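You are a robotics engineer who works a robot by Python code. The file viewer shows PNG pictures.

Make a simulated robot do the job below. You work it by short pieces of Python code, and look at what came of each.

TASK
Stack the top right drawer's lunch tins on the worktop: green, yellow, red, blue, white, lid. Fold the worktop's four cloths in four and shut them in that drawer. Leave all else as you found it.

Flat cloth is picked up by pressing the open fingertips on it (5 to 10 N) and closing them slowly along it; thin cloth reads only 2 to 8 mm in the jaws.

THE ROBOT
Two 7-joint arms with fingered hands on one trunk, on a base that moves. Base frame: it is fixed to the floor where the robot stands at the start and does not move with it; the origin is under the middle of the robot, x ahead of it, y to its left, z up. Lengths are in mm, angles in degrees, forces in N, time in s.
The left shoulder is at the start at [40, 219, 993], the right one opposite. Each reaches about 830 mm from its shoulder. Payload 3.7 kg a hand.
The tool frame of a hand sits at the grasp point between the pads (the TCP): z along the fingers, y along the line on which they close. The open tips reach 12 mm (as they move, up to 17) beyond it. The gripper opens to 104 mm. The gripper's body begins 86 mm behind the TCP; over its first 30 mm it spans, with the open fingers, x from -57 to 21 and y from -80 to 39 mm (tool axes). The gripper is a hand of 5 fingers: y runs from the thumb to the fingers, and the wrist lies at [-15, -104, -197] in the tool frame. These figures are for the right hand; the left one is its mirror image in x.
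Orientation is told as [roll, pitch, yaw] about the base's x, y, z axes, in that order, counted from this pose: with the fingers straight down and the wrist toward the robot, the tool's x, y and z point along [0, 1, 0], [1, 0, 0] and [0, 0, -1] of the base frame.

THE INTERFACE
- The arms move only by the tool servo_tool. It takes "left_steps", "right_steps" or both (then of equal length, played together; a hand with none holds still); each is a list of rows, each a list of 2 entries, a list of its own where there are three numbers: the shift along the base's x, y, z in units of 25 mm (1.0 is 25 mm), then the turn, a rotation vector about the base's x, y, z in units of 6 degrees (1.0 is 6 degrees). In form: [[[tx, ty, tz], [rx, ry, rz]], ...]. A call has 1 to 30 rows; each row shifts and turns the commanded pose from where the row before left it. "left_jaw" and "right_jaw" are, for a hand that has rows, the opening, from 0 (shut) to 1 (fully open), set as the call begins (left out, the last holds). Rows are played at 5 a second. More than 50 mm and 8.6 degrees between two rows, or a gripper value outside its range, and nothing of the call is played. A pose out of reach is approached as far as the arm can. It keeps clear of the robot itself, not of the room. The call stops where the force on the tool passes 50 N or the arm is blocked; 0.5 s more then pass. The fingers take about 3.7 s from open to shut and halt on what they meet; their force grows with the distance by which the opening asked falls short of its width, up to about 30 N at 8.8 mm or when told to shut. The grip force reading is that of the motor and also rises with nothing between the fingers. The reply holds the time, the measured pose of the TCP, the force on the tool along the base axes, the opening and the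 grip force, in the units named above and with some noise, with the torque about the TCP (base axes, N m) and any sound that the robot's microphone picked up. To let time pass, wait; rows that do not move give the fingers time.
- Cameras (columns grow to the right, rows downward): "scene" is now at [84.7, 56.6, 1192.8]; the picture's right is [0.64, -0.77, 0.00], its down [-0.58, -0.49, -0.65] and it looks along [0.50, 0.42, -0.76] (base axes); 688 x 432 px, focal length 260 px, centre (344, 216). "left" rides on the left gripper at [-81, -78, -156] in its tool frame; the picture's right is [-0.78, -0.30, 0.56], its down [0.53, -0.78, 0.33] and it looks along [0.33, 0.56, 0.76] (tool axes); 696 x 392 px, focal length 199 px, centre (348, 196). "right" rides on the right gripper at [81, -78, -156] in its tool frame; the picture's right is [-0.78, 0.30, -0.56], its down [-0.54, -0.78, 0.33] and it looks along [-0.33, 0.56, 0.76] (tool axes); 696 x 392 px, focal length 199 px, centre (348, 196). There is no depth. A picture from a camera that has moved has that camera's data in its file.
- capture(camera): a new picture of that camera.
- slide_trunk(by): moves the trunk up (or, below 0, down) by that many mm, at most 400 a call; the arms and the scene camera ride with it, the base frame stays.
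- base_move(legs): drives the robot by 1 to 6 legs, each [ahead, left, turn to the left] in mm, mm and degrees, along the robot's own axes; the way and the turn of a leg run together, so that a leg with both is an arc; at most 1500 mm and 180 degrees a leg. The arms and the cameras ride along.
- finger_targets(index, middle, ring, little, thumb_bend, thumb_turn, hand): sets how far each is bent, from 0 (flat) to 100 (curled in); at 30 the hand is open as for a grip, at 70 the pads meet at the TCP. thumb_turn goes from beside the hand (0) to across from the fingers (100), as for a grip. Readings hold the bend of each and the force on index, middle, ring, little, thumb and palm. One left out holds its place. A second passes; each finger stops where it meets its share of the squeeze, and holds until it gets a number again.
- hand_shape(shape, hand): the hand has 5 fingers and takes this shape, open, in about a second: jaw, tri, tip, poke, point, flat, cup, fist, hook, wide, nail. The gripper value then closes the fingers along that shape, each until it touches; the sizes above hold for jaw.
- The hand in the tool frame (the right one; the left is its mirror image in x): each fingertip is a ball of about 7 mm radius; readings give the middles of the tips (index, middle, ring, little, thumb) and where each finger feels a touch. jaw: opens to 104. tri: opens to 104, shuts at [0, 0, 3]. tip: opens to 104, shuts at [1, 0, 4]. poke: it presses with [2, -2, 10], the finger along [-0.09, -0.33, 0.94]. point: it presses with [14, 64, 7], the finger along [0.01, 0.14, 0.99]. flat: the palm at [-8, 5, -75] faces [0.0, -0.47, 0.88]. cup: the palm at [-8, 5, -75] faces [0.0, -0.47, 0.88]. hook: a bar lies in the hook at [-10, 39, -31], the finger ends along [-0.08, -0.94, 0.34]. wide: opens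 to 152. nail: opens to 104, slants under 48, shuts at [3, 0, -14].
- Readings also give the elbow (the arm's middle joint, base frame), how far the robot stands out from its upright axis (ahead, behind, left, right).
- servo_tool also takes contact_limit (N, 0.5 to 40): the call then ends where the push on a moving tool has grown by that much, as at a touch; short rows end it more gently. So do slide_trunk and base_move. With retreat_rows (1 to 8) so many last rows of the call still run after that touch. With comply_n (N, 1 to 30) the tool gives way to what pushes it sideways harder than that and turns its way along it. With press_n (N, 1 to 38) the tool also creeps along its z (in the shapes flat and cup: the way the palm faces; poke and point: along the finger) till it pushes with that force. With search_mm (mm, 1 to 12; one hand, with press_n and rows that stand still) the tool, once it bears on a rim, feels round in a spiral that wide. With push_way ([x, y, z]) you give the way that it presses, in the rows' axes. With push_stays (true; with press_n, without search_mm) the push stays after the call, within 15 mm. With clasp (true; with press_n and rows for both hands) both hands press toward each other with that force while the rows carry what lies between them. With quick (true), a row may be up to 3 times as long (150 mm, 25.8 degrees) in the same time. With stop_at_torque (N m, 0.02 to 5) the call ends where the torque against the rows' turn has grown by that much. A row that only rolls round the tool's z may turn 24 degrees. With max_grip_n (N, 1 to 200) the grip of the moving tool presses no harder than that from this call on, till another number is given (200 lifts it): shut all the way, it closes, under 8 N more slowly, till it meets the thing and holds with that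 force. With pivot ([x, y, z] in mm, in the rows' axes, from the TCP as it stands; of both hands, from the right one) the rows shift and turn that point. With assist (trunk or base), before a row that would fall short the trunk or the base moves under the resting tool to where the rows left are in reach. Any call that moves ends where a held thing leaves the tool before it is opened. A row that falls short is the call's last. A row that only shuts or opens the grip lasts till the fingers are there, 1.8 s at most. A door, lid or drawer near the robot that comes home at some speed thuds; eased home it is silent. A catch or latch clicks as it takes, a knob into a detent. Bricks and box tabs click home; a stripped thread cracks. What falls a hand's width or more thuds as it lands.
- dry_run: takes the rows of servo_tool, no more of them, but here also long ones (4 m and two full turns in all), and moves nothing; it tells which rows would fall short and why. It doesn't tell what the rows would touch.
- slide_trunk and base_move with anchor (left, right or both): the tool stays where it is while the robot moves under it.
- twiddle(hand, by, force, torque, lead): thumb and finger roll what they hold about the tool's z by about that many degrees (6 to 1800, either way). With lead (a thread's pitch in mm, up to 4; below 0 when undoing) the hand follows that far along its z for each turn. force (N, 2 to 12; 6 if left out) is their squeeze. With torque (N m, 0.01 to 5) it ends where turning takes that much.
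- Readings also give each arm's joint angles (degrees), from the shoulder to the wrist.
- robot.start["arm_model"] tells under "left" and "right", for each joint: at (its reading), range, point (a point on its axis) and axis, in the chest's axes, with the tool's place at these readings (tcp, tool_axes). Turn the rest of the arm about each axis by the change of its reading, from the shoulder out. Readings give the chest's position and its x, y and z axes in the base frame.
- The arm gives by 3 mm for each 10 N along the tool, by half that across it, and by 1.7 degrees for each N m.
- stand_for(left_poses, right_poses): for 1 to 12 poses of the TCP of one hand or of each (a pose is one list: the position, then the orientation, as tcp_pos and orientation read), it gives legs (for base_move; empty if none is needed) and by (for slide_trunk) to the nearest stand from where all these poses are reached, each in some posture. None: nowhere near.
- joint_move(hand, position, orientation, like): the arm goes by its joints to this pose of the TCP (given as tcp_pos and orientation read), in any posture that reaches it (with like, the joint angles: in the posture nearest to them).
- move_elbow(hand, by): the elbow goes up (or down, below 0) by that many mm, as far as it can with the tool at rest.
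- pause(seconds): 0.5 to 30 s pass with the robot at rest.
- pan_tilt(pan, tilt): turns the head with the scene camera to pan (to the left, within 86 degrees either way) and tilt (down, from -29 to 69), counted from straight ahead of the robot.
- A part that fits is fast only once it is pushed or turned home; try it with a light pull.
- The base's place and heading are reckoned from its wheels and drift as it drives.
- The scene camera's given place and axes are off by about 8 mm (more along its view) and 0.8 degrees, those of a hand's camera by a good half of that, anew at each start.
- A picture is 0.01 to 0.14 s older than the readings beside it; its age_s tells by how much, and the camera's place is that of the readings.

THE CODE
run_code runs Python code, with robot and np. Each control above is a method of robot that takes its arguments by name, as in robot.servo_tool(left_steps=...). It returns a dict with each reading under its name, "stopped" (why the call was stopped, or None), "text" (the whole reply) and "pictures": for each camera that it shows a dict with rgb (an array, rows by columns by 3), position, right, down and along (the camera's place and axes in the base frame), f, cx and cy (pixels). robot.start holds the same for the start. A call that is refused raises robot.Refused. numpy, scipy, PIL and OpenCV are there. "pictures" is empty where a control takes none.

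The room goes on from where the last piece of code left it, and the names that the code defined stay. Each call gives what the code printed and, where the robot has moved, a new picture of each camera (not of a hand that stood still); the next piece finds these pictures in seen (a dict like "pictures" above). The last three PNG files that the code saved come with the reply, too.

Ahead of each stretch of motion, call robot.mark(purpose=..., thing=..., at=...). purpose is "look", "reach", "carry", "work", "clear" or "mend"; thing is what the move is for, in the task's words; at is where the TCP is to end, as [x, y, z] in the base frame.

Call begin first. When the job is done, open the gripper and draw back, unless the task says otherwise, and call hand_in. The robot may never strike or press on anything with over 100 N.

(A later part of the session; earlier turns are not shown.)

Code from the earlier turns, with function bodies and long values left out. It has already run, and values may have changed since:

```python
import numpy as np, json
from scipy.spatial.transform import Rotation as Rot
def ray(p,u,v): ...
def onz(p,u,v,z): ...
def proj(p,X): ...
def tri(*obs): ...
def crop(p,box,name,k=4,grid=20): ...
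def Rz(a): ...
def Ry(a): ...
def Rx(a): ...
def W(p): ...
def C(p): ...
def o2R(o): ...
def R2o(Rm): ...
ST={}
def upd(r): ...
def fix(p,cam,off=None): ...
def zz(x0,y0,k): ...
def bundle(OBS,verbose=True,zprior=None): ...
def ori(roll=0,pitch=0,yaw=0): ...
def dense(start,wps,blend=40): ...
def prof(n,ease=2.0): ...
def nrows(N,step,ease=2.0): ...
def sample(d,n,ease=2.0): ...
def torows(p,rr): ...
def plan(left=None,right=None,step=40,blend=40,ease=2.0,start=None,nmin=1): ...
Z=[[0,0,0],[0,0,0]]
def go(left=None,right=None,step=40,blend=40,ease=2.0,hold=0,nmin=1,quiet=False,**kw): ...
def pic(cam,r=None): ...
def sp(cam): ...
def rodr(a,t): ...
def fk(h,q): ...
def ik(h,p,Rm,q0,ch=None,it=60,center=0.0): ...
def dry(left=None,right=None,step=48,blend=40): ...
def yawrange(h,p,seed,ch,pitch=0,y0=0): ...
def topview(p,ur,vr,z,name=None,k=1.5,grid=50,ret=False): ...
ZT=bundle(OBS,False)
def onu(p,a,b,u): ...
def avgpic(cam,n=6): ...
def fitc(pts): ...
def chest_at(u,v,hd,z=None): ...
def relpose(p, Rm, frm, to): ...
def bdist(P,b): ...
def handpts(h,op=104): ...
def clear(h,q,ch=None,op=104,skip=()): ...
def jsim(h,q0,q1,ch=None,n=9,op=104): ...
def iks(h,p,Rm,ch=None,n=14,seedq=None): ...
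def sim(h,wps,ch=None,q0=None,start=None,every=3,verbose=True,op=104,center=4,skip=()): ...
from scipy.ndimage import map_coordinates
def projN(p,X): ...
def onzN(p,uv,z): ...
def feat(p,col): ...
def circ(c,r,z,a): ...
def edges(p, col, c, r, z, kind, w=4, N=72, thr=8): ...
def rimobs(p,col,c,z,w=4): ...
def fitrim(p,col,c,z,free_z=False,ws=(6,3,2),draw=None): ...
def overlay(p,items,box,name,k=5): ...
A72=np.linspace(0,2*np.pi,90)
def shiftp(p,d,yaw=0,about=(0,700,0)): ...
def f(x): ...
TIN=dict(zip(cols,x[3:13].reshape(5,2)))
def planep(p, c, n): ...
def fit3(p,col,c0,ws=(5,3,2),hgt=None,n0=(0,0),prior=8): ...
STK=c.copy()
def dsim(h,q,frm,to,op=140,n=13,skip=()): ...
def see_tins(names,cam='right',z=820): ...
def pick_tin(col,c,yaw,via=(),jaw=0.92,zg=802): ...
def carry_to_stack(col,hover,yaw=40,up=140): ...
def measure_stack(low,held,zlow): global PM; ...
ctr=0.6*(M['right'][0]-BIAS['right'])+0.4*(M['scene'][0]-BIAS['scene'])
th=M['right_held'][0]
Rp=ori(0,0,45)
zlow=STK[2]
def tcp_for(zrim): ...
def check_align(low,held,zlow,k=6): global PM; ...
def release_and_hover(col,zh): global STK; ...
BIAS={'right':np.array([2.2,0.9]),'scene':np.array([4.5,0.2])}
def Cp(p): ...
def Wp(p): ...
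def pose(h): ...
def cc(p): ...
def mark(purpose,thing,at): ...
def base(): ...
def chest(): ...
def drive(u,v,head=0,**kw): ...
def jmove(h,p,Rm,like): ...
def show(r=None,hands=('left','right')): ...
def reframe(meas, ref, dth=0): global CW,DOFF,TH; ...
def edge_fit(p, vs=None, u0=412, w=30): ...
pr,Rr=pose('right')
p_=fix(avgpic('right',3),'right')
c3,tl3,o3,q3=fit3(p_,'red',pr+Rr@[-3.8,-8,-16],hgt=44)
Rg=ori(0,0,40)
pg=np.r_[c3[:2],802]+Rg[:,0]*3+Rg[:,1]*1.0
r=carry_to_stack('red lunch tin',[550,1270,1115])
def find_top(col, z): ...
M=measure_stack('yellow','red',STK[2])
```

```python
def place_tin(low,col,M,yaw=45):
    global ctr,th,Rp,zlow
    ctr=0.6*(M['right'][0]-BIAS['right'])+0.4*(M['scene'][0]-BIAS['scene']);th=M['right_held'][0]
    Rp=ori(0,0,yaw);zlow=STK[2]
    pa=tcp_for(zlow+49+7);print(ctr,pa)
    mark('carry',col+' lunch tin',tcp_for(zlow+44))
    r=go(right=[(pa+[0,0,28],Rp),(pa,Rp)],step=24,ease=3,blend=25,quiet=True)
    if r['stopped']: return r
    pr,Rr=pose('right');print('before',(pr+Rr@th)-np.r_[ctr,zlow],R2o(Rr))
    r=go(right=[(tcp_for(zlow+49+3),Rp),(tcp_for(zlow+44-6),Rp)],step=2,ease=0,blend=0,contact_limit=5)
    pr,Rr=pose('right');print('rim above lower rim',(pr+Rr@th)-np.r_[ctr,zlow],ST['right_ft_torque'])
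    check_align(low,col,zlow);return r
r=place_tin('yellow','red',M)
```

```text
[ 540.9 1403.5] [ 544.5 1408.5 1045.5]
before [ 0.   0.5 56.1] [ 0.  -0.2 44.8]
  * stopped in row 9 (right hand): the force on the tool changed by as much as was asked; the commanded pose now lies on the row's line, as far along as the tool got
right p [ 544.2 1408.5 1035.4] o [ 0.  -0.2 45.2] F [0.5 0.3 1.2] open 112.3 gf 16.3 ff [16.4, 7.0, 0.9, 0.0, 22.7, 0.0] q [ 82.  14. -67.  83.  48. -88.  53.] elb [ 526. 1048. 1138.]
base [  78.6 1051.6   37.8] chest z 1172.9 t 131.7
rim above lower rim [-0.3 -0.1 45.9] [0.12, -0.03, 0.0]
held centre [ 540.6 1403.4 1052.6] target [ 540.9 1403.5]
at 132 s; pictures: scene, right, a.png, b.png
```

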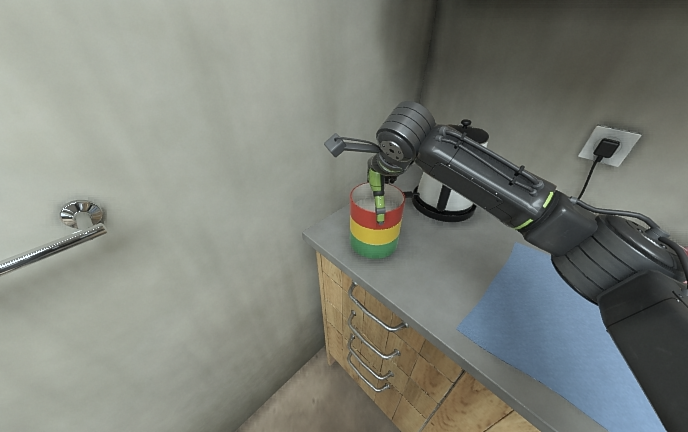

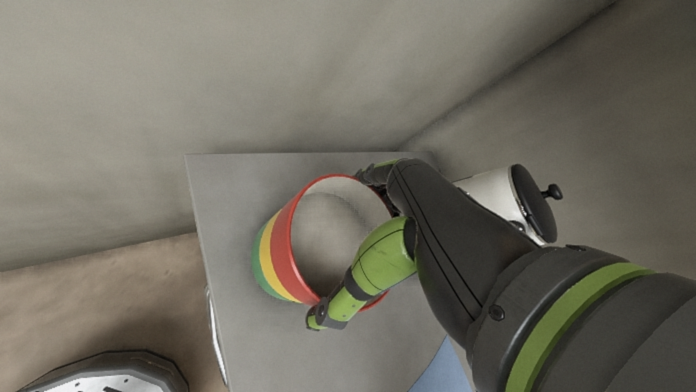

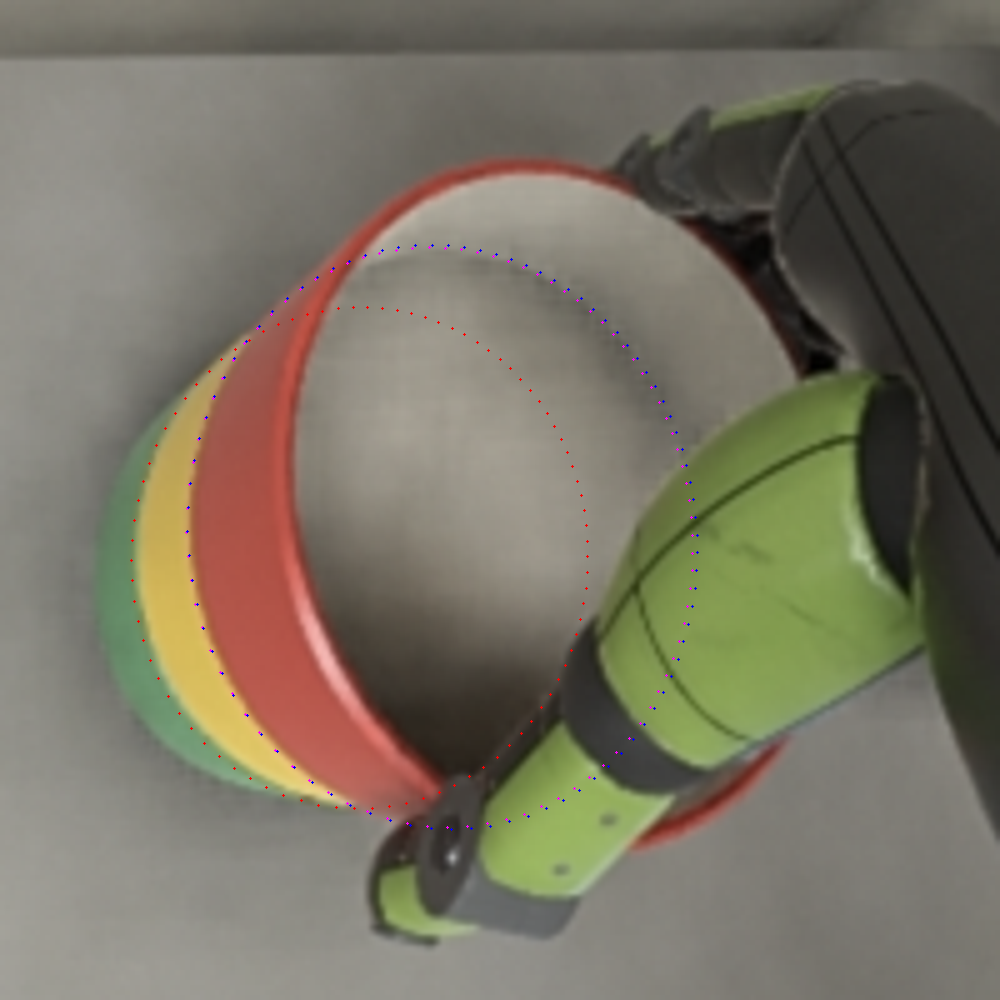

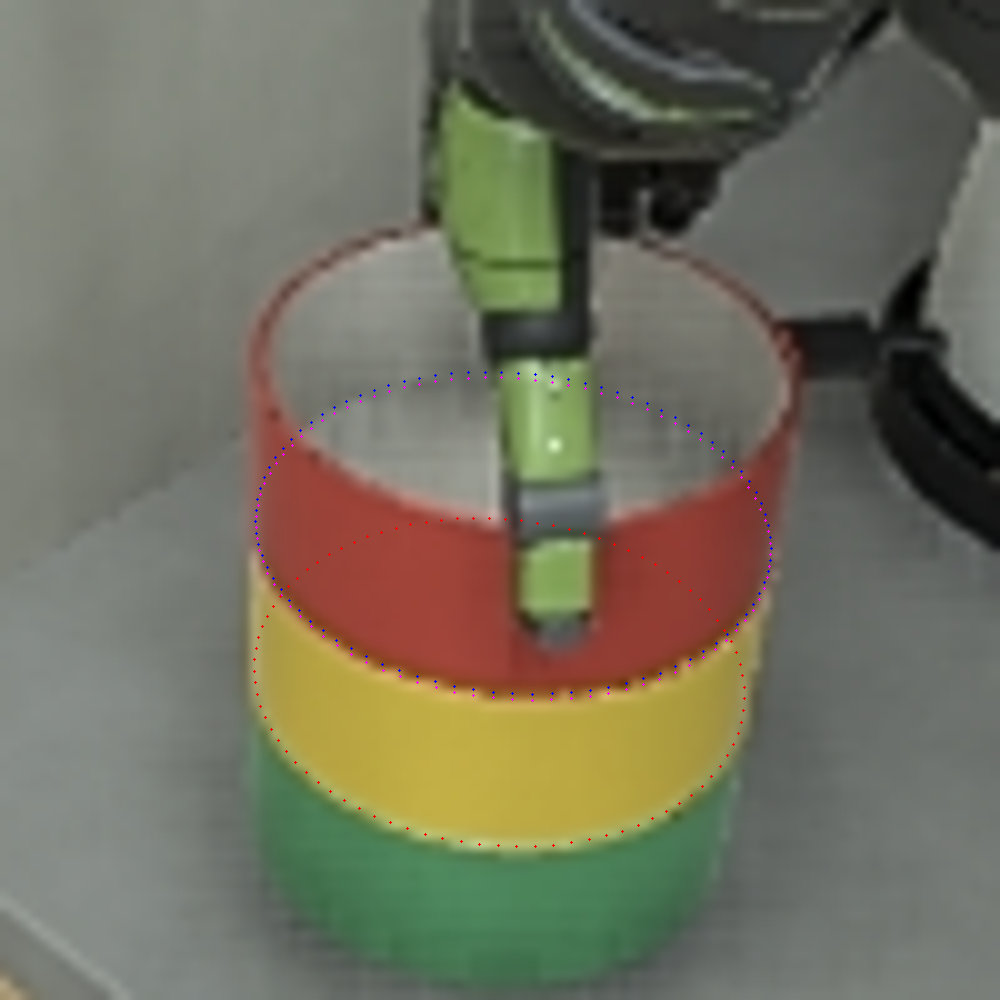

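```python
mark('work','red lunch tin',pose('right')[0])
r=robot.servo_tool(right_steps=[Z]*5,press_n=10);show(r,['right'])
pr,Rr=pose('right');print('rim above lower rim',(pr+Rr@th)-np.r_[ctr,zlow],C(ST['right_ft_torque']).round(2).tolist())
for cam in('right','scene'):
    p_=fix(avgpic(cam,3),cam);c3,tl3,o3,q3=fit3(p_,'red',pr+Rr@th,hgt=44);print(cam,c3,'tool',Rr.T@(c3-pr),'tilt',tl3,q3)
```

```text
right p [ 544.1 1408.2 1034.4] o [ 0.1 -0.7 45.3] F [0.5 0.2 8.4] open 112.3 gf 16.0 ff [15.8, 7.4, 1.2, 0.0, 22.2, 0.0] q [ 82.  14. -67.  83.  48. -88.  53.] elb [ 526. 1047. 1136.]
base [  78.6 1051.6   37.8] chest z 1173.0 t 132.9
rim above lower rim [-0.5 -0.5 44.9] [0.15, -0.12, -0.03]
right [ 540.4 1403.2 1051.9] tool [ -0.9  -5.9 -17.5] tilt [-0.8 -0.3] (63, 0.09)
scene [ 543.  1402.7 1053. ] tool [ -3.   -4.4 -18.7] tilt [-0.2 -0.4] (90, 0.28)
at 133 s; pictures: scene
```

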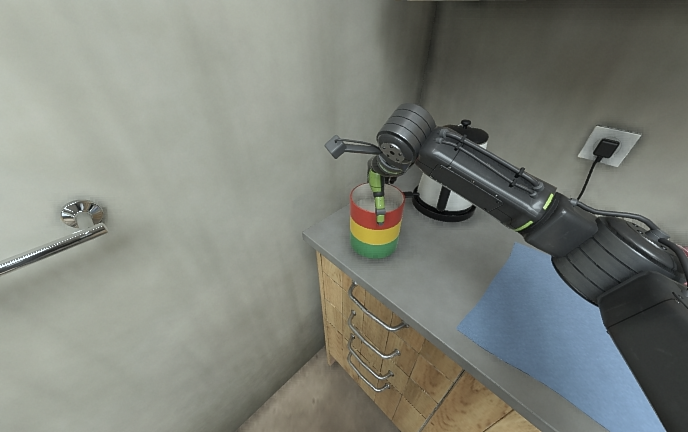

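```python
def release_and_hover(col,zh):
    global STK
    pr,Rr=pose('right');STK=pr+Rr@th;STK[2]+=0.3
    hv=np.r_[STK[:2]+[15,-145],zh]
    mark('clear',col+' lunch tin',hv)
    r=robot.servo_tool(right_steps=[Z],right_jaw=0.92);upd(r)
    p,Rm=pose('right')
    r=go(right=[(p+[0,0,66],Rm),(hv,ori(0,0,40))],step=30,blend=25)
    for cam in('right','scene'):
        p_=fix(avgpic(cam,4),cam);c1,z,o,q=fitrim(p_,col,STK,STK[2]);c2,tl,o2,q2=fit3(p_,col,STK);print(cam,'bias',c1-STK[:2],q,c2-STK,tl,q2);BIAS[cam]=0.5*BIAS[cam]+0.5*(c1-STK[:2])
release_and_hover('red',1125)
PK=(0,630,-25)
q=np.array(ST['right_joint angles']);print(dsim('right',q,base(),PK),dsim('left',ST['left_joint angles'],base(),PK))
mark('reach','blue lunch tin',[310,75,800])
r=drive(*PK);show(r,['right'])
m=see_tins(['blue','white']);m2=see_tins(['blue','white'],'scene');print(edge_fit(sp('scene')),edge_fit(sp('right')))
```

```text
right p [ 555.4 1257.  1119.2] o [ 0.1  0.9 40. ] F [ 0.1 -0.   0. ] open 139.0 gf 0.0 ff [0.0, 0.0, 0.0, 0.0, 0.0, 0.0] q [  88.   36.  -60.  107.   63. -102.   58.] elb [ 561.  934. 1176.]
base [  78.6 1051.6   37.8] chest z 1173.0 t 138.0
right bias [2.6 2.5] (66, 0.43) [1.5 0.7 1.7] [-0.5 -0.8] (66, 0.09)
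scene bias [5.  2.1] (70, 0.73) [2.5 0.3 2.7] [-0.6 -0.4] (72, 0.22)
(38, 'kettle', 'fing', np.float64(0.0)) (131, 'hnd', 'tip', np.float64(1.0))
  * cut short: leg 1
right p [ 391.3  302.5 1119.1] o [  0.    0.9 -23.1] F [0.1 0.1 0. ] open 139.0 gf 0.1 ff [0.0, 0.0, 0.1, 0.1, 0.0, 0.0] q [  88.   36.  -60.  107.   63. -102.   58.] elb [ 105.  150. 1176.]
base [ -3.2 634.2 -25.4] chest z 1173.0 t 141.3
right blue [408.9  56.1] shift [-11.2  -9.7] (18, 0.3)
right white [247.3 225.9] shift [-4.5 -1.8] (62, 0.42)
scene blue [404.4  51.1] shift [-15.7 -14.7] (50, 0.57)
scene white [244.8 222.5] shift [-7.  -5.1] (72, 0.74)
(np.float64(421.2145321259165), np.float64(1.677133352812991), np.int64(11), 29) (np.float64(398.26666666666483), np.float64(3.243292282776348), np.int64(4), 6)
at 141 s; pictures: scene, right, left
```

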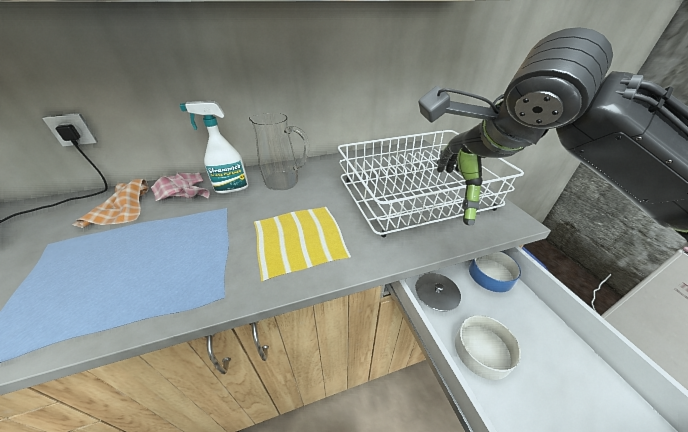

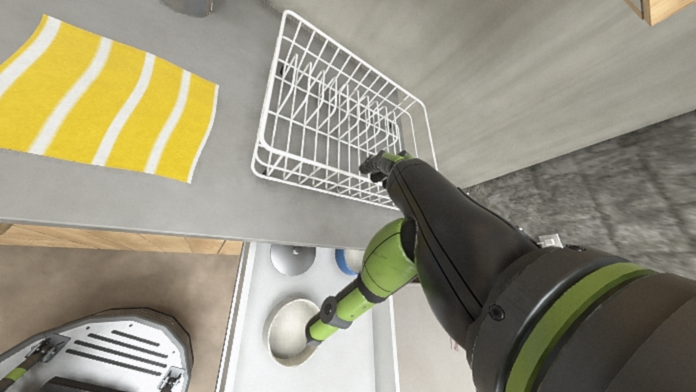

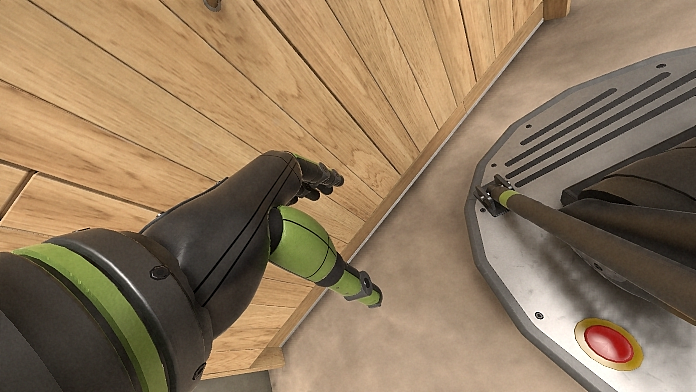

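```python
Rb=ori(0,-8,0)
wp=[([290,110,1010],ori(0,-5,-8)),([275,68,880],Rb)]
print(sim('right',wp,verbose=False,op=140));dry(right=wp,step=32)
mark('reach','blue lunch tin',[300,68,800])
r=go(right=wp,step=32,ease=3)
TIN['blue']=np.array([407,55.]);m=see_tins(['blue','white'])
PK_={'right':avgpic('right',3)};Rx_=fix(PK_['right'],'right');Sx=sp('scene')
topview(Rx_,(300,520),(-100,400),ZT,'a.png',k=2)
topview(Rx_,(150,520),(-50,400),820,'b.png',k=2)
```

```text
(0, (39, 'dright', 'tip', 13), array([ 54.9,  78.9, -70.2,  96.6,  92.4, -31.9, -14.7]))
12 rows: every row is in reach
right p [273.8  67.1 880.2] o [ 0.2 -8.1 -0.2] F [-0.4  0.   0. ] open 139.0 gf 0.1 ff [0.0, 0.1, 0.0, 0.0, 0.1, 0.0] q [ 44.  78. -57.  96.  90. -35. -15.] elb [-136.  114. 1121.]
base [ -3.2 634.1 -25.4] chest z 1172.9 t 145.2
right blue [405.3  54.1] shift [-1.7 -0.9] (57, 0.36)
right white [247.7 226. ] shift [-4.  -1.6] (58, 0.22)
at 145 s; pictures: scene, right, a.png, b.png
```

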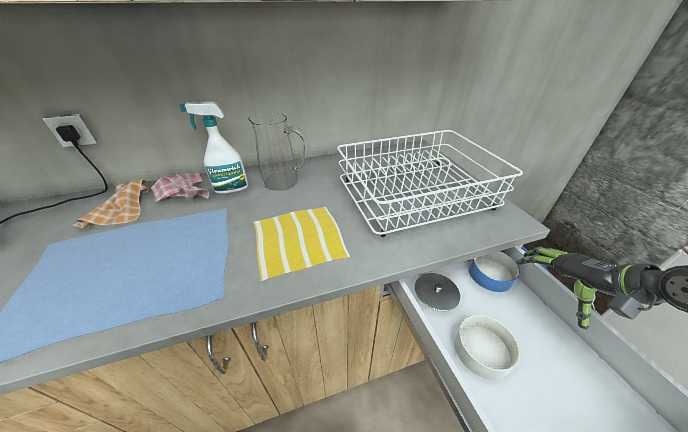

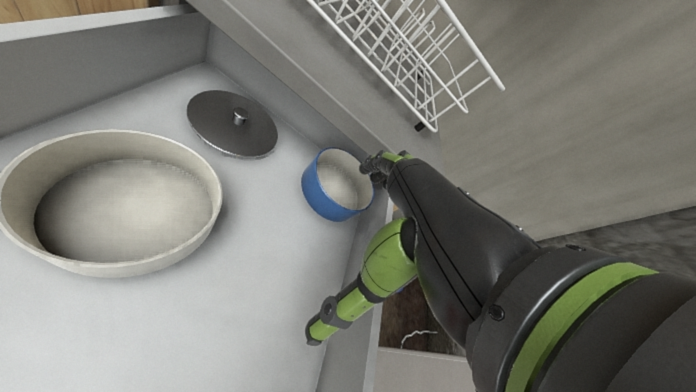

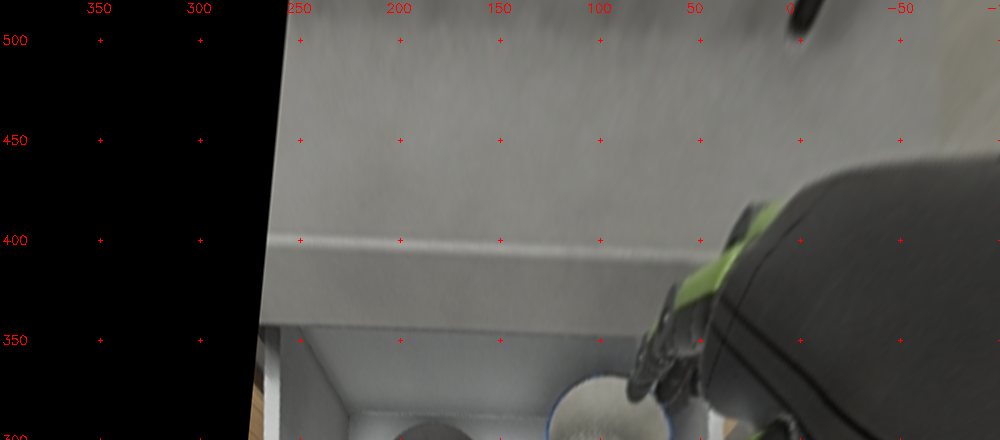

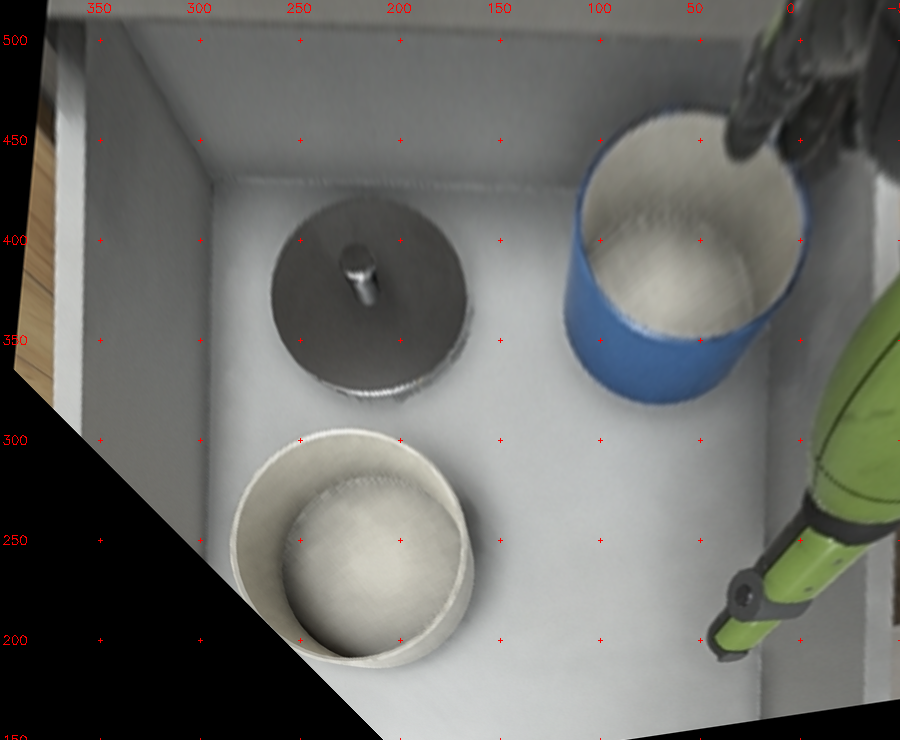

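```python
Rb=ori(0,-4,0)
mark('reach','blue lunch tin',[295,64,792])
r=go(right=[([294,64,835],Rb),([295,64,792],Rb)],step=14,blend=15)
if not r['stopped'] and np.abs(ST['right_force']).max()<2.5:
    mark('work','blue lunch tin, out from under the worktop',[162,88,792])
    r=go(right=[([162,88,792],Rb)],step=14,ease=3)
    TIN['blue']=np.array([283,76.]);m=see_tins(['blue'])
```

```text
right p [295.4  63.9 791.6] o [ 0.2 -3.8 -0. ] F [-0.1  0.   0. ] open 139.0 gf 0.0 ff [0.0, 0.1, 0.0, 0.0, 0.0, 0.1] q [ 44.  66. -63.  83.  88. -33. -19.] elb [ -90.  118. 1077.]
base [ -3.2 634.1 -25.4] chest z 1172.8 t 147.3
right p [162.   88.6 792.3] o [-0.3 -4.   0.3] F [ 0.3 -0.3  0.1] open 139.8 gf 0.0 ff [0.4, 0.0, 0.0, 0.1, 0.0, 0.1] q [ 29.  89. -66. 104. 100. -14. -27.] elb [-185.  126. 1158.]
base [ -3.2 634.1 -25.4] chest z 1172.8 t 150.4
right blue [279.   83.4] shift [-4.   7.4] (49, 0.54)
at 150 s; pictures: scene, right
```

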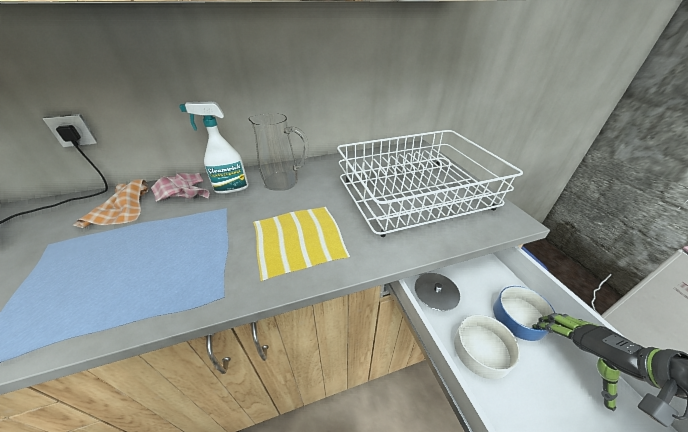

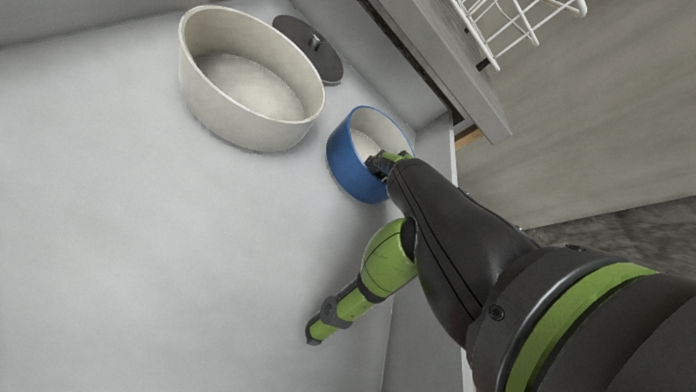

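```python
TIN['blue']=m['blue'];Rg=ori(0,0,0);pg=np.r_[TIN['blue'],802]+Rg[:,0]*3+Rg[:,1]*2
p,Rm=pose('right')
wp=[(p+[10,0,52],Rm),(pg+[0,0,44],Rg),(pg,Rg)]
print(sim('right',wp,verbose=False,op=140));dry(right=wp,step=22,blend=15)
mark('reach','blue lunch tin',pg)
r=go(right=wp,step=22,blend=15,right_jaw=0.92)
if not r['stopped'] and np.abs(ST['right_force']).max()<2.5:
    r=robot.servo_tool(right_steps=[Z],right_jaw=0.0,max_grip_n=16);show(r,['right']);print(r.get('right_touch'))
```

```text
(0, (18, 'dfloor', 'tip', 7), array([ 40.2,  67.7, -57.3,  90.8,  77.4, -39.3,  -8.3]))
10 rows: every row is in reach
right p [281.4  87.  801.3] o [-0.1  0.   0. ] F [-0.  -0.1  0. ] open 140.2 gf 0.0 ff [0.0, 0.0, 0.0, 0.1, 0.0, 0.1] q [ 42.  68. -60.  91.  78. -38.  -8.] elb [-101.  118. 1081.]
base [ -3.2 634.1 -25.4] chest z 1172.6 t 153.0
right p [280.8  86.9 803.3] o [-0.1  0.   0. ] F [-1.1 -0.5  3.5] open 112.9 gf 16.0 ff [13.8, 6.6, 4.0, 0.1, 26.4, 0.0] q [ 42.  68. -60.  91.  78. -38.  -8.] elb [-101.  117. 1082.]
base [ -3.3 634.1 -25.4] chest z 1172.6 t 155.1
[[5.8, 57.7, -17.3], [-11.1, 58.2, 3.1], [-26.4, 53.6, -0.1], None, [1.4, -56.4, -15.6]]
at 155 s; pictures: scene, right
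```

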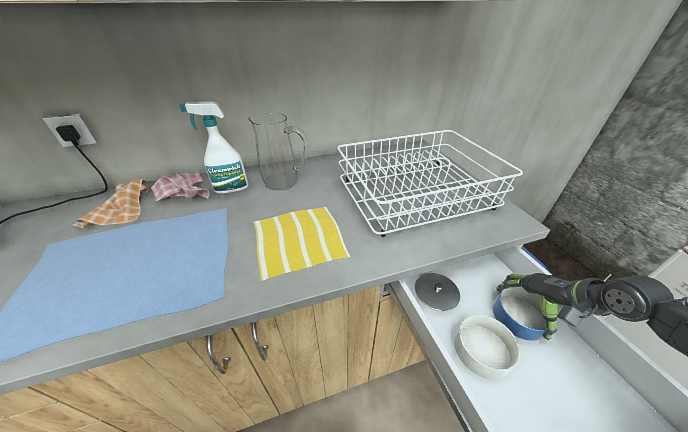

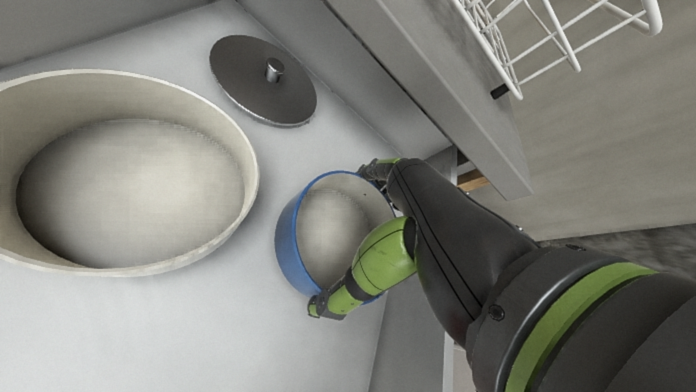

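```python
PL_={'right':avgpic('right',3)};BL_=base()
PLACE=(85,1042,35.5)
r=carry_to_stack('blue lunch tin',[552,1245,1135],up=160)
STK[:2]=find_top('red',STK[2]);print(STK)
M=measure_stack('red','blue',STK[2])
```

```text
0 (38, 'dright', 'tip', 2) [ 95.  33. -66. 105.  67. -99.  60.] (49, 'kettle', 'fing', np.float64(1.0))
14 rows: every row is in reach
right p [ 400.9  324.2 1133. ] o [  0.   -0.1 -21. ] F [-0.  -0.1 -1.3] open 110.4 gf 16.0 ff [13.0, 8.3, 6.2, 0.1, 25.3, 0.0] q [  91.   32.  -60.  106.   64. -103.   59.] elb [ 122.  162. 1187.]
base [ -3.2 634.1 -25.4] chest z 1173.3 t 159.7
right p [ 564.7 1231.1 1132.6] o [ 0.3  0.  37.9] F [ 0.3  0.1 -1.3] open 109.9 gf 16.0 ff [12.9, 8.6, 6.6, 0.0, 25.4, 0.1] q [  90.   32.  -60.  106.   64. -103.   59.] elb [ 560.  907. 1186.]
base [  86.7 1041.4   33.6] chest z 1173.2 t 163.2
[ 546.4 1394.  1051.9]
right red [ 545.  1396.9] (68, 0.49) 3d [ 543.7 1394.7 1053.9] [-0.6 -0.9] (67, 0.09)
   held tool [ -2.7  -0.8 -15.8] tilt [-0.6  2. ] (61, 0.14)
scene red [ 547.5 1396.2] (70, 0.72) 3d [ 545.1 1394.5 1054.5] [-0.6 -0.5] (72, 0.19)
   held tool [ -2.9  -2.6 -18.1] tilt [0.4 2. ] (89, 0.24)
at 163 s; pictures: scene, right, left
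```

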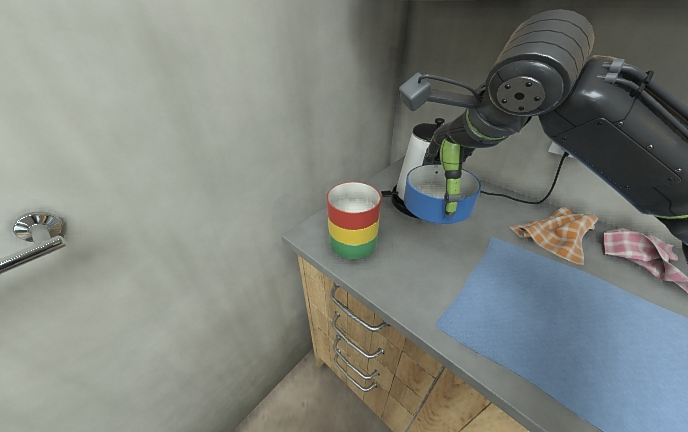

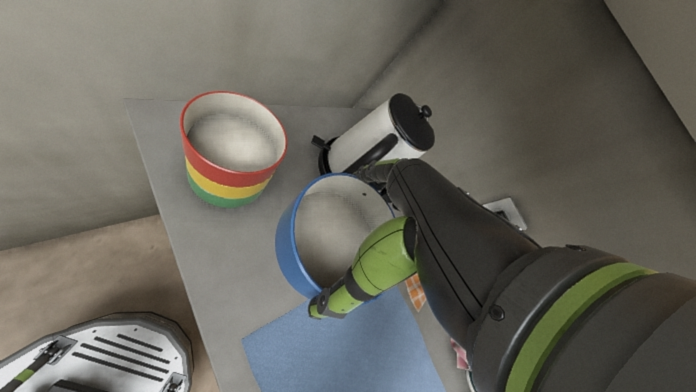

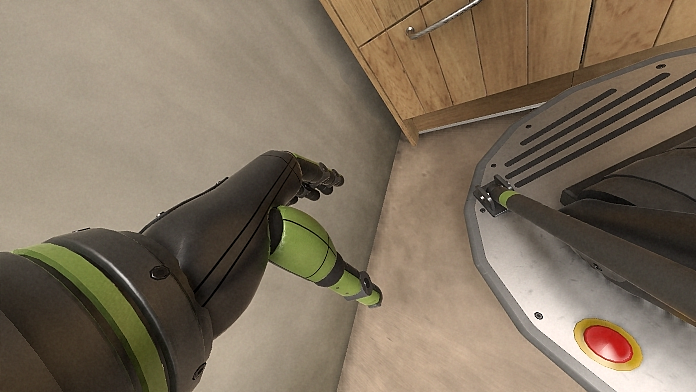

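```python
def place_tin(low,col,M,yaw=45):
    global ctr,th,Rp,zlow
    ctr=0.6*(M['right'][0]-BIAS['right'])+0.4*(M['scene'][0]-BIAS['scene']);th=M['right_held'][0]
    pr,Rr=pose('right');tl=np.radians(0.65*M['right_held'][1]+0.35*M['scene_held'][1]-np.array([-0.3,-0.3]))
    nt=Rr.T@np.r_[tl,1];Rp=ori(0,0,yaw);Rp=Rot.align_vectors([[0,0,1]],[Rp@nt])[0].as_matrix()@Rp
    zlow=STK[2]
    pa=tcp_for(zlow+49+7);print(ctr,pa,R2o(Rp))
    mark('carry',col+' lunch tin',tcp_for(zlow+44))
    r=go(right=[(pa+[0,0,28],Rp),(pa,Rp)],step=24,ease=3,blend=25,quiet=True)
    if r['stopped']: return r
    pr,Rr=pose('right');print('before',(pr+Rr@th)-np.r_[ctr,zlow],R2o(Rr))
    r=go(right=[(tcp_for(zlow+49+3),Rp),(tcp_for(zlow+44-6),Rp)],step=2,ease=0,blend=0,contact_limit=5)
    pr,Rr=pose('right');d=(pr+Rr@th)-np.r_[ctr,zlow];print('rim above lower rim',d,ST['right_ft_torque'])
    if d[2]<47:
        mark('work',col+' lunch tin',pr)
        r=robot.servo_tool(right_steps=[Z]*4,press_n=9);show(r,['right'])
        pr,Rr=pose('right');print('pressed',(pr+Rr@th)-np.r_[ctr,zlow],C(ST['right_ft_torque']).round(2).tolist())
    check_align(low,col,zlow);return r
r=place_tin('red','blue',M)
```

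```text
[ 542.6 1395.2] [ 541.2 1398.4 1092.2] [ 2.1 -1.5 45. ]
before [ 0.1 -0.5 56.3] [ 2.2 -1.3 44.8]
  * stopped in row 9 (right hand): the force on the tool changed by as much as was asked; the commanded pose now lies on the row's line, as far along as the tool got
right p [ 540.9 1398.3 1082.2] o [ 2.1 -1.7 45.2] F [ 0.2 -0.2 -0.3] open 109.5 gf 16.1 ff [12.6, 8.8, 6.7, 0.0, 25.1, 0.0] q [ 88.   8. -68.  80.  53. -87.  54.] elb [ 523. 1032. 1173.]
base [  86.7 1041.4   33.6] chest z 1172.7 t 169.0
rim above lower rim [-0.3 -0.1 46. ] [0.06, 0.04, 0.0]
right p [ 540.8 1398.5 1081.8] o [ 2.2 -1.9 45.1] F [0.7 0.5 7.6] open 109.9 gf 16.3 ff [13.6, 8.2, 6.2, 0.0, 24.4, 0.0] q [ 88.   8. -68.  80.  53. -87.  54.] elb [ 523. 1032. 1172.]
base [  86.7 1041.4   33.6] chest z 1172.9 t 169.9
pressed [-0.4  0.1 45.6] [-0.07, 0.07, -0.06]
held centre [ 542.2 1395.3 1097.4] target [ 542.6 1395.2]
at 170 s; pictures: scene, right, a.png, b.png
```

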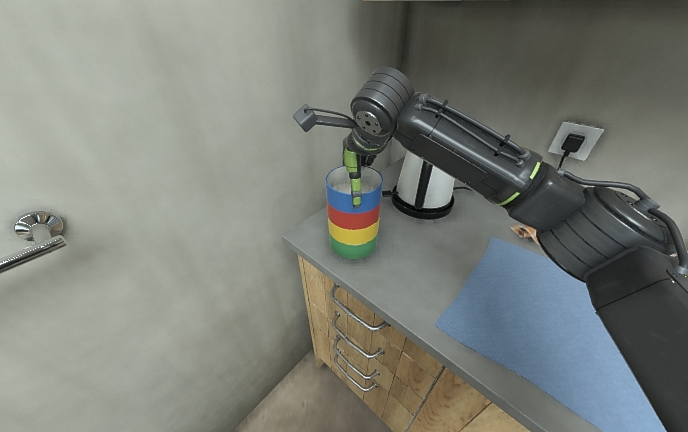

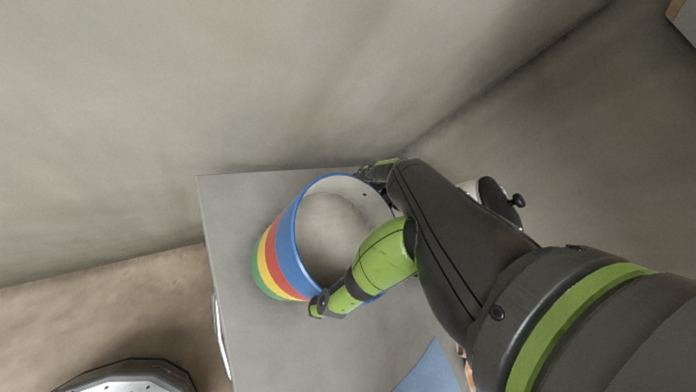

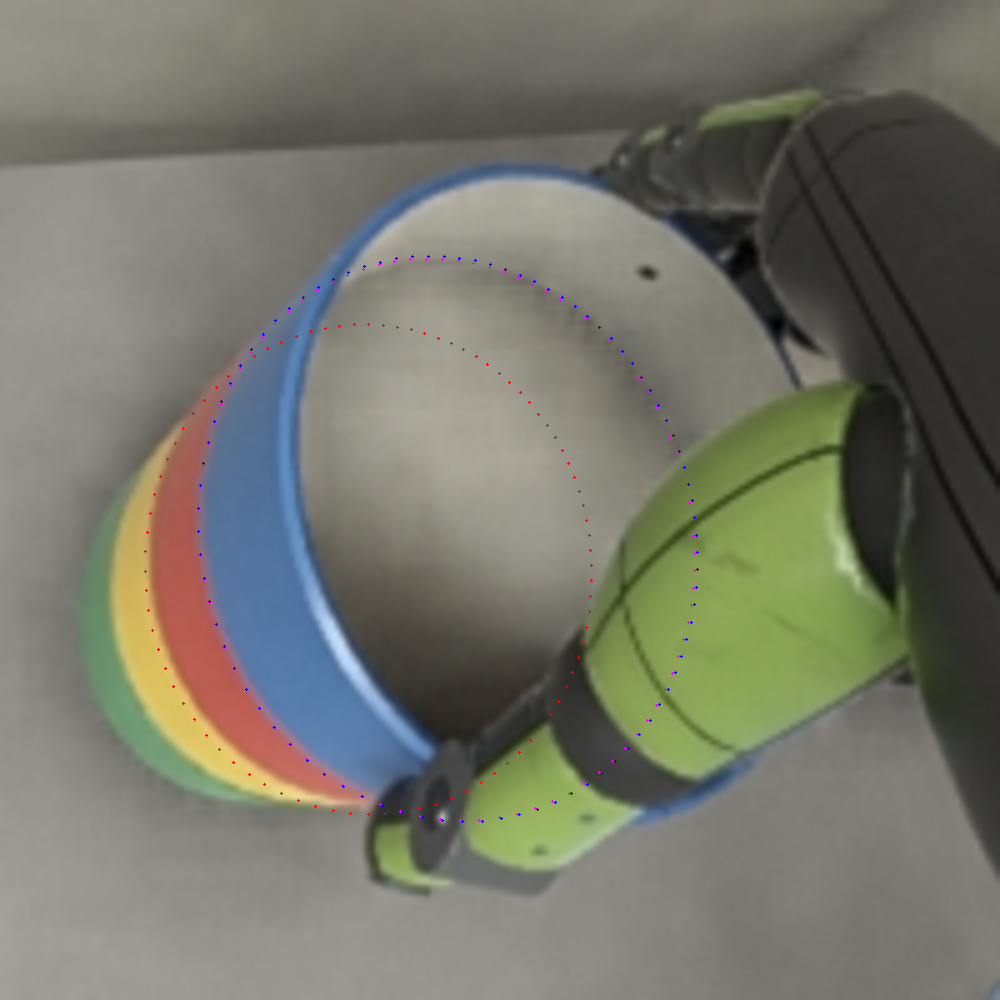

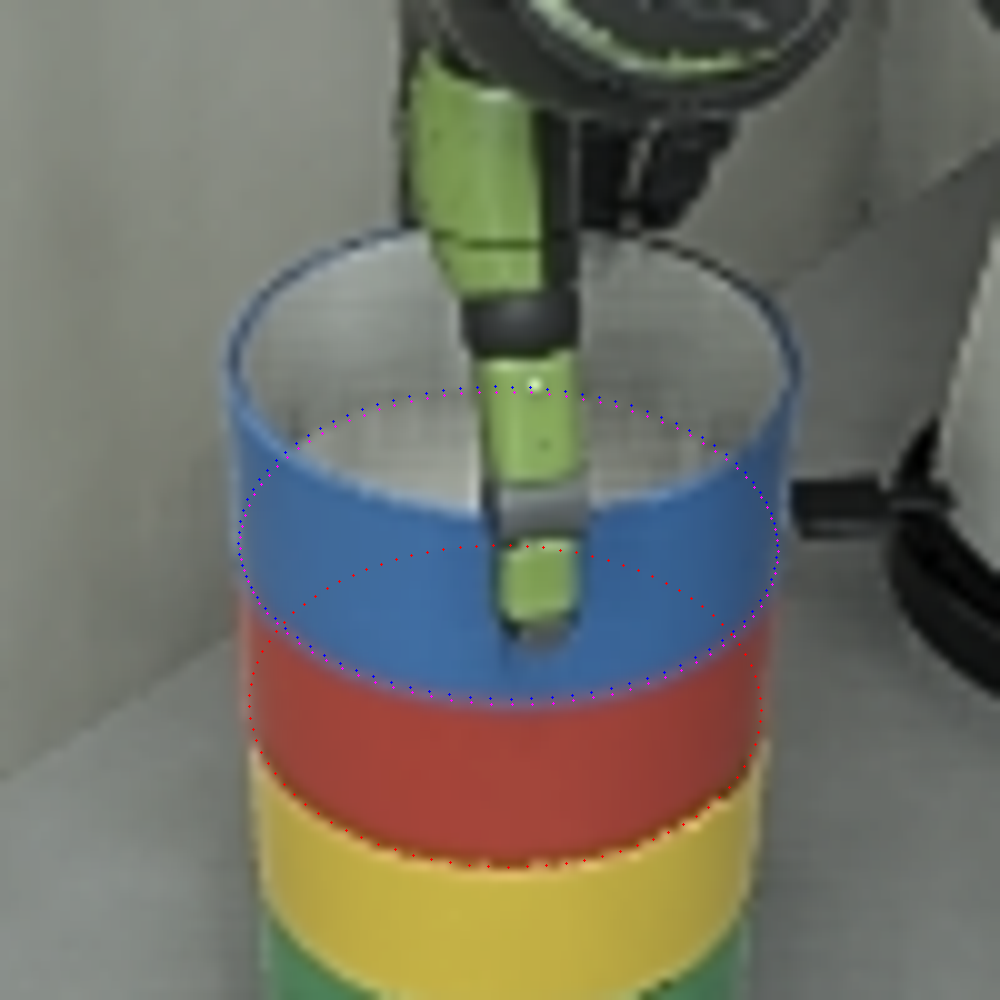

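```python
p,Rm=pose('right');hv=np.r_[ctr+[15,-145],1165]
t=dry(right=[(p+[0,0,66],Rm),(hv,ori(0,0,40))],step=30)['text']
if 'every row' in t:
    release_and_hover('blue',1165)
    PK=(0,715,-32)
    q=np.array(ST['right_joint angles']);print(dsim('right',q,base(),PK),dsim('left',ST['left_joint angles'],base(),PK))
    mark('reach','white lunch tin',[248,226,800])
    r=drive(*PK);show(r,['right'])
    m=see_tins(['white']);m2=see_tins(['white'],'scene')
```

```text
8 rows: every row is in reach
right p [ 557.5 1250.1 1160. ] o [-0.2  0.2 40.1] F [0.  0.  0.1] open 140.3 gf 0.0 ff [0.1, 0.0, 0.0, 0.0, 0.1, 0.0] q [  96.   28.  -62.  100.   67. -102.   57.] elb [ 555.  925. 1214.]
base [  86.7 1041.4   33.6] chest z 1172.3 t 174.7
right bias [ 1.2 -0.3] (66, 0.54) [ 0.3 -1.6  1.4] [-0.5 -0.5] (68, 0.07)
scene bias [ 3.7 -0.1] (70, 0.42) [ 1.  -2.2  2.2] [-0.2  0.2] (72, 0.22)
(51, 'kettle', 'tip', np.float64(0.0)) (99, 'hnd', 'fing', np.float64(1.0))
right p [ 396.3  385.1 1159.5] o [ -0.2   0.2 -23.8] F [ 0.1 -0.1  0. ] open 140.3 gf 0.1 ff [0.0, 0.0, 0.0, 0.0, 0.0, 0.0] q [  96.   28.  -62.  100.   67. -102.   57.] elb [ 104.  243. 1214.]
base [  1.4 713.8 -30.5] chest z 1172.6 t 178.1
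right white [238.4 224. ] shift [-13.4  -3.6] (54, 0.42)
scene white [236.1 220.2] shift [-15.7  -7.4] (69, 0.58)
at 178 s; pictures: scene, right, left
```

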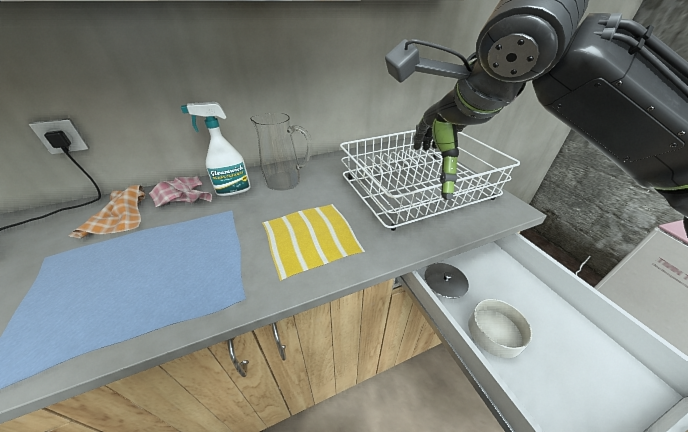

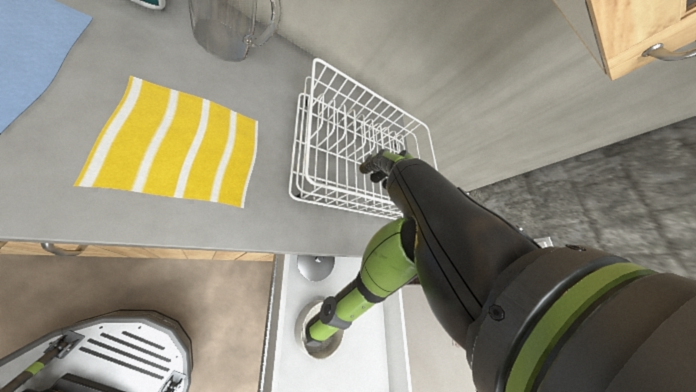

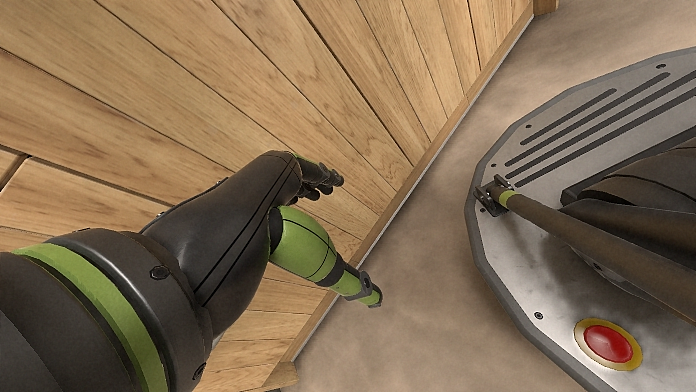

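```python
TIN['white']=(m['white']+m2['white'])/2;Rg=ori(0,0,-25)
pg=np.r_[TIN['white'],802]+Rg[:,0]*3+Rg[:,1]*2
wp=[(pg+[20,20,190],Rg),(pg+[0,0,70],Rg)]
print(sim('right',wp+[(pg,Rg)],verbose=False,op=140));t=dry(right=wp+[(pg,Rg)],step=32)['text']
if 'every row' in t:
    mark('reach','white lunch tin',pg)
    r=go(right=wp,step=34,right_jaw=0.92)
    c,_,o,q=fitrim(pic('right',r),'white',TIN['white'],820);print(c,q)
    if np.linalg.norm(c-TIN['white'])<8:
        pg=np.r_[c,802]+Rg[:,0]*3+Rg[:,1]*2
        r=go(right=[(pg,Rg)],step=20)
        if not r['stopped'] and np.abs(ST['right_force']).max()<2.5:
            r=robot.servo_tool(right_steps=[Z],right_jaw=0.0,max_grip_n=16);show(r,['right']);print(r.get('right_touch'))
```

```text
(0, (18, 'dfloor', 'tip', 16), array([ 56. ,  70. , -84.4, 113. ,  35.1, -45.9,  58.9]))
15 rows: every row is in reach
right p [239.  222.7 872. ] o [  0.3  -0.1 -24.9] F [ 0.3 -0.1 -0.1] open 140.3 gf 0.0 ff [0.1, 0.0, 0.0, 0.0, 0.0, 0.1] q [ 54.  74. -70. 119.  47. -55.  50.] elb [-146.  199. 1115.]
base [  1.3 713.7 -30.5] chest z 1172.2 t 181.7
Traceback (most recent call last):
  File "code67", line 9, in <module>
    c,_,o,q=fitrim(pic('right',r),'white',TIN['white'],820);print(c,q)
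                   ~~~^^^^^^^^^^^
  File "code9", line 65, in pic
    p=(robot.capture(camera=cam) if r is None else r)['pictures'][cam]
      ~~~~~~~~~~~~~~~~~~~~~~~~~~~~~~~~~~~~~~~~~~~~~~~~~~~~~~~~~~~^^^^^
KeyError: 'right'
at 182 s; pictures: scene, right
```

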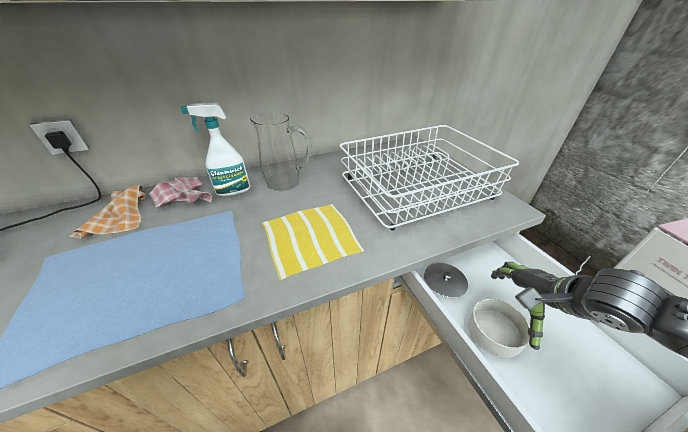

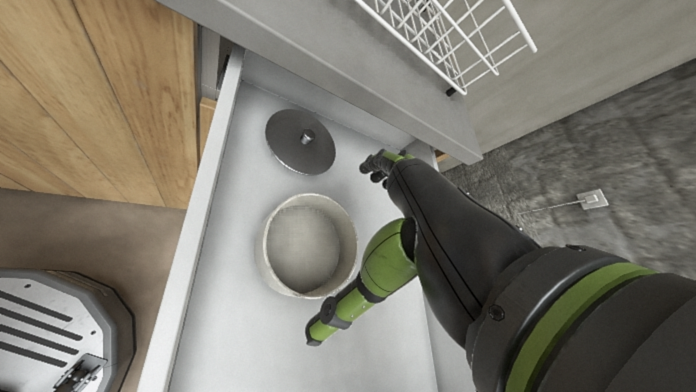

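```python
PN1={'right':avgpic('right',3),'scene':avgpic('scene',3)}
c,_,o,q=fitrim(fix(PN1['right'],'right'),'white',TIN['white'],820);print(c,q)
if np.linalg.norm(c-TIN['white'])<8:
    pg=np.r_[c,802]+Rg[:,0]*3+Rg[:,1]*2
    r=go(right=[(pg,Rg)],step=20)
    if not r['stopped'] and np.abs(ST['right_force']).max()<2.5:
        r=robot.servo_tool(right_steps=[Z],right_jaw=0.0,max_grip_n=16);show(r,['right']);print(r.get('right_touch'))
        PN2={'right':avgpic('right',3)}
        crop(PN1['right'],(255,95,345,185),'a.png',10,10)
        crop(PN2['right'],(200,0,340,130),'b.png',7,10)
```

```text
[237.8 224.5] (63, 0.41)
right p [241.7 227.1 802. ] o [ -0.1  -0.1 -24.9] F [ 0.  -0.2  0. ] open 140.3 gf 0.0 ff [0.0, 0.1, 0.1, 0.1, 0.1, 0.0] q [ 46.  69. -72. 113.  36. -49.  55.] elb [-134.  204. 1085.]
base [  1.3 713.7 -30.5] chest z 1172.2 t 183.1
right p [241.4 226.9 803.1] o [ -0.1   0.1 -24.8] F [-0.4 -0.6  2.1] open 117.3 gf 15.6 ff [9.5, 6.8, 2.5, 0.0, 19.4, 0.0] q [ 46.  69. -72. 113.  36. -49.  54.] elb [-134.  204. 1086.]
base [  1.3 713.7 -30.5] chest z 1172.2 t 185.2
[[5.4, 59.4, -16.7], [-9.6, 59.4, 0.8], [-24.6, 55.6, -1.4], None, [-0.5, -56.2, -12.3]]
at 185 s; pictures: scene, right, a.png, b.png
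```

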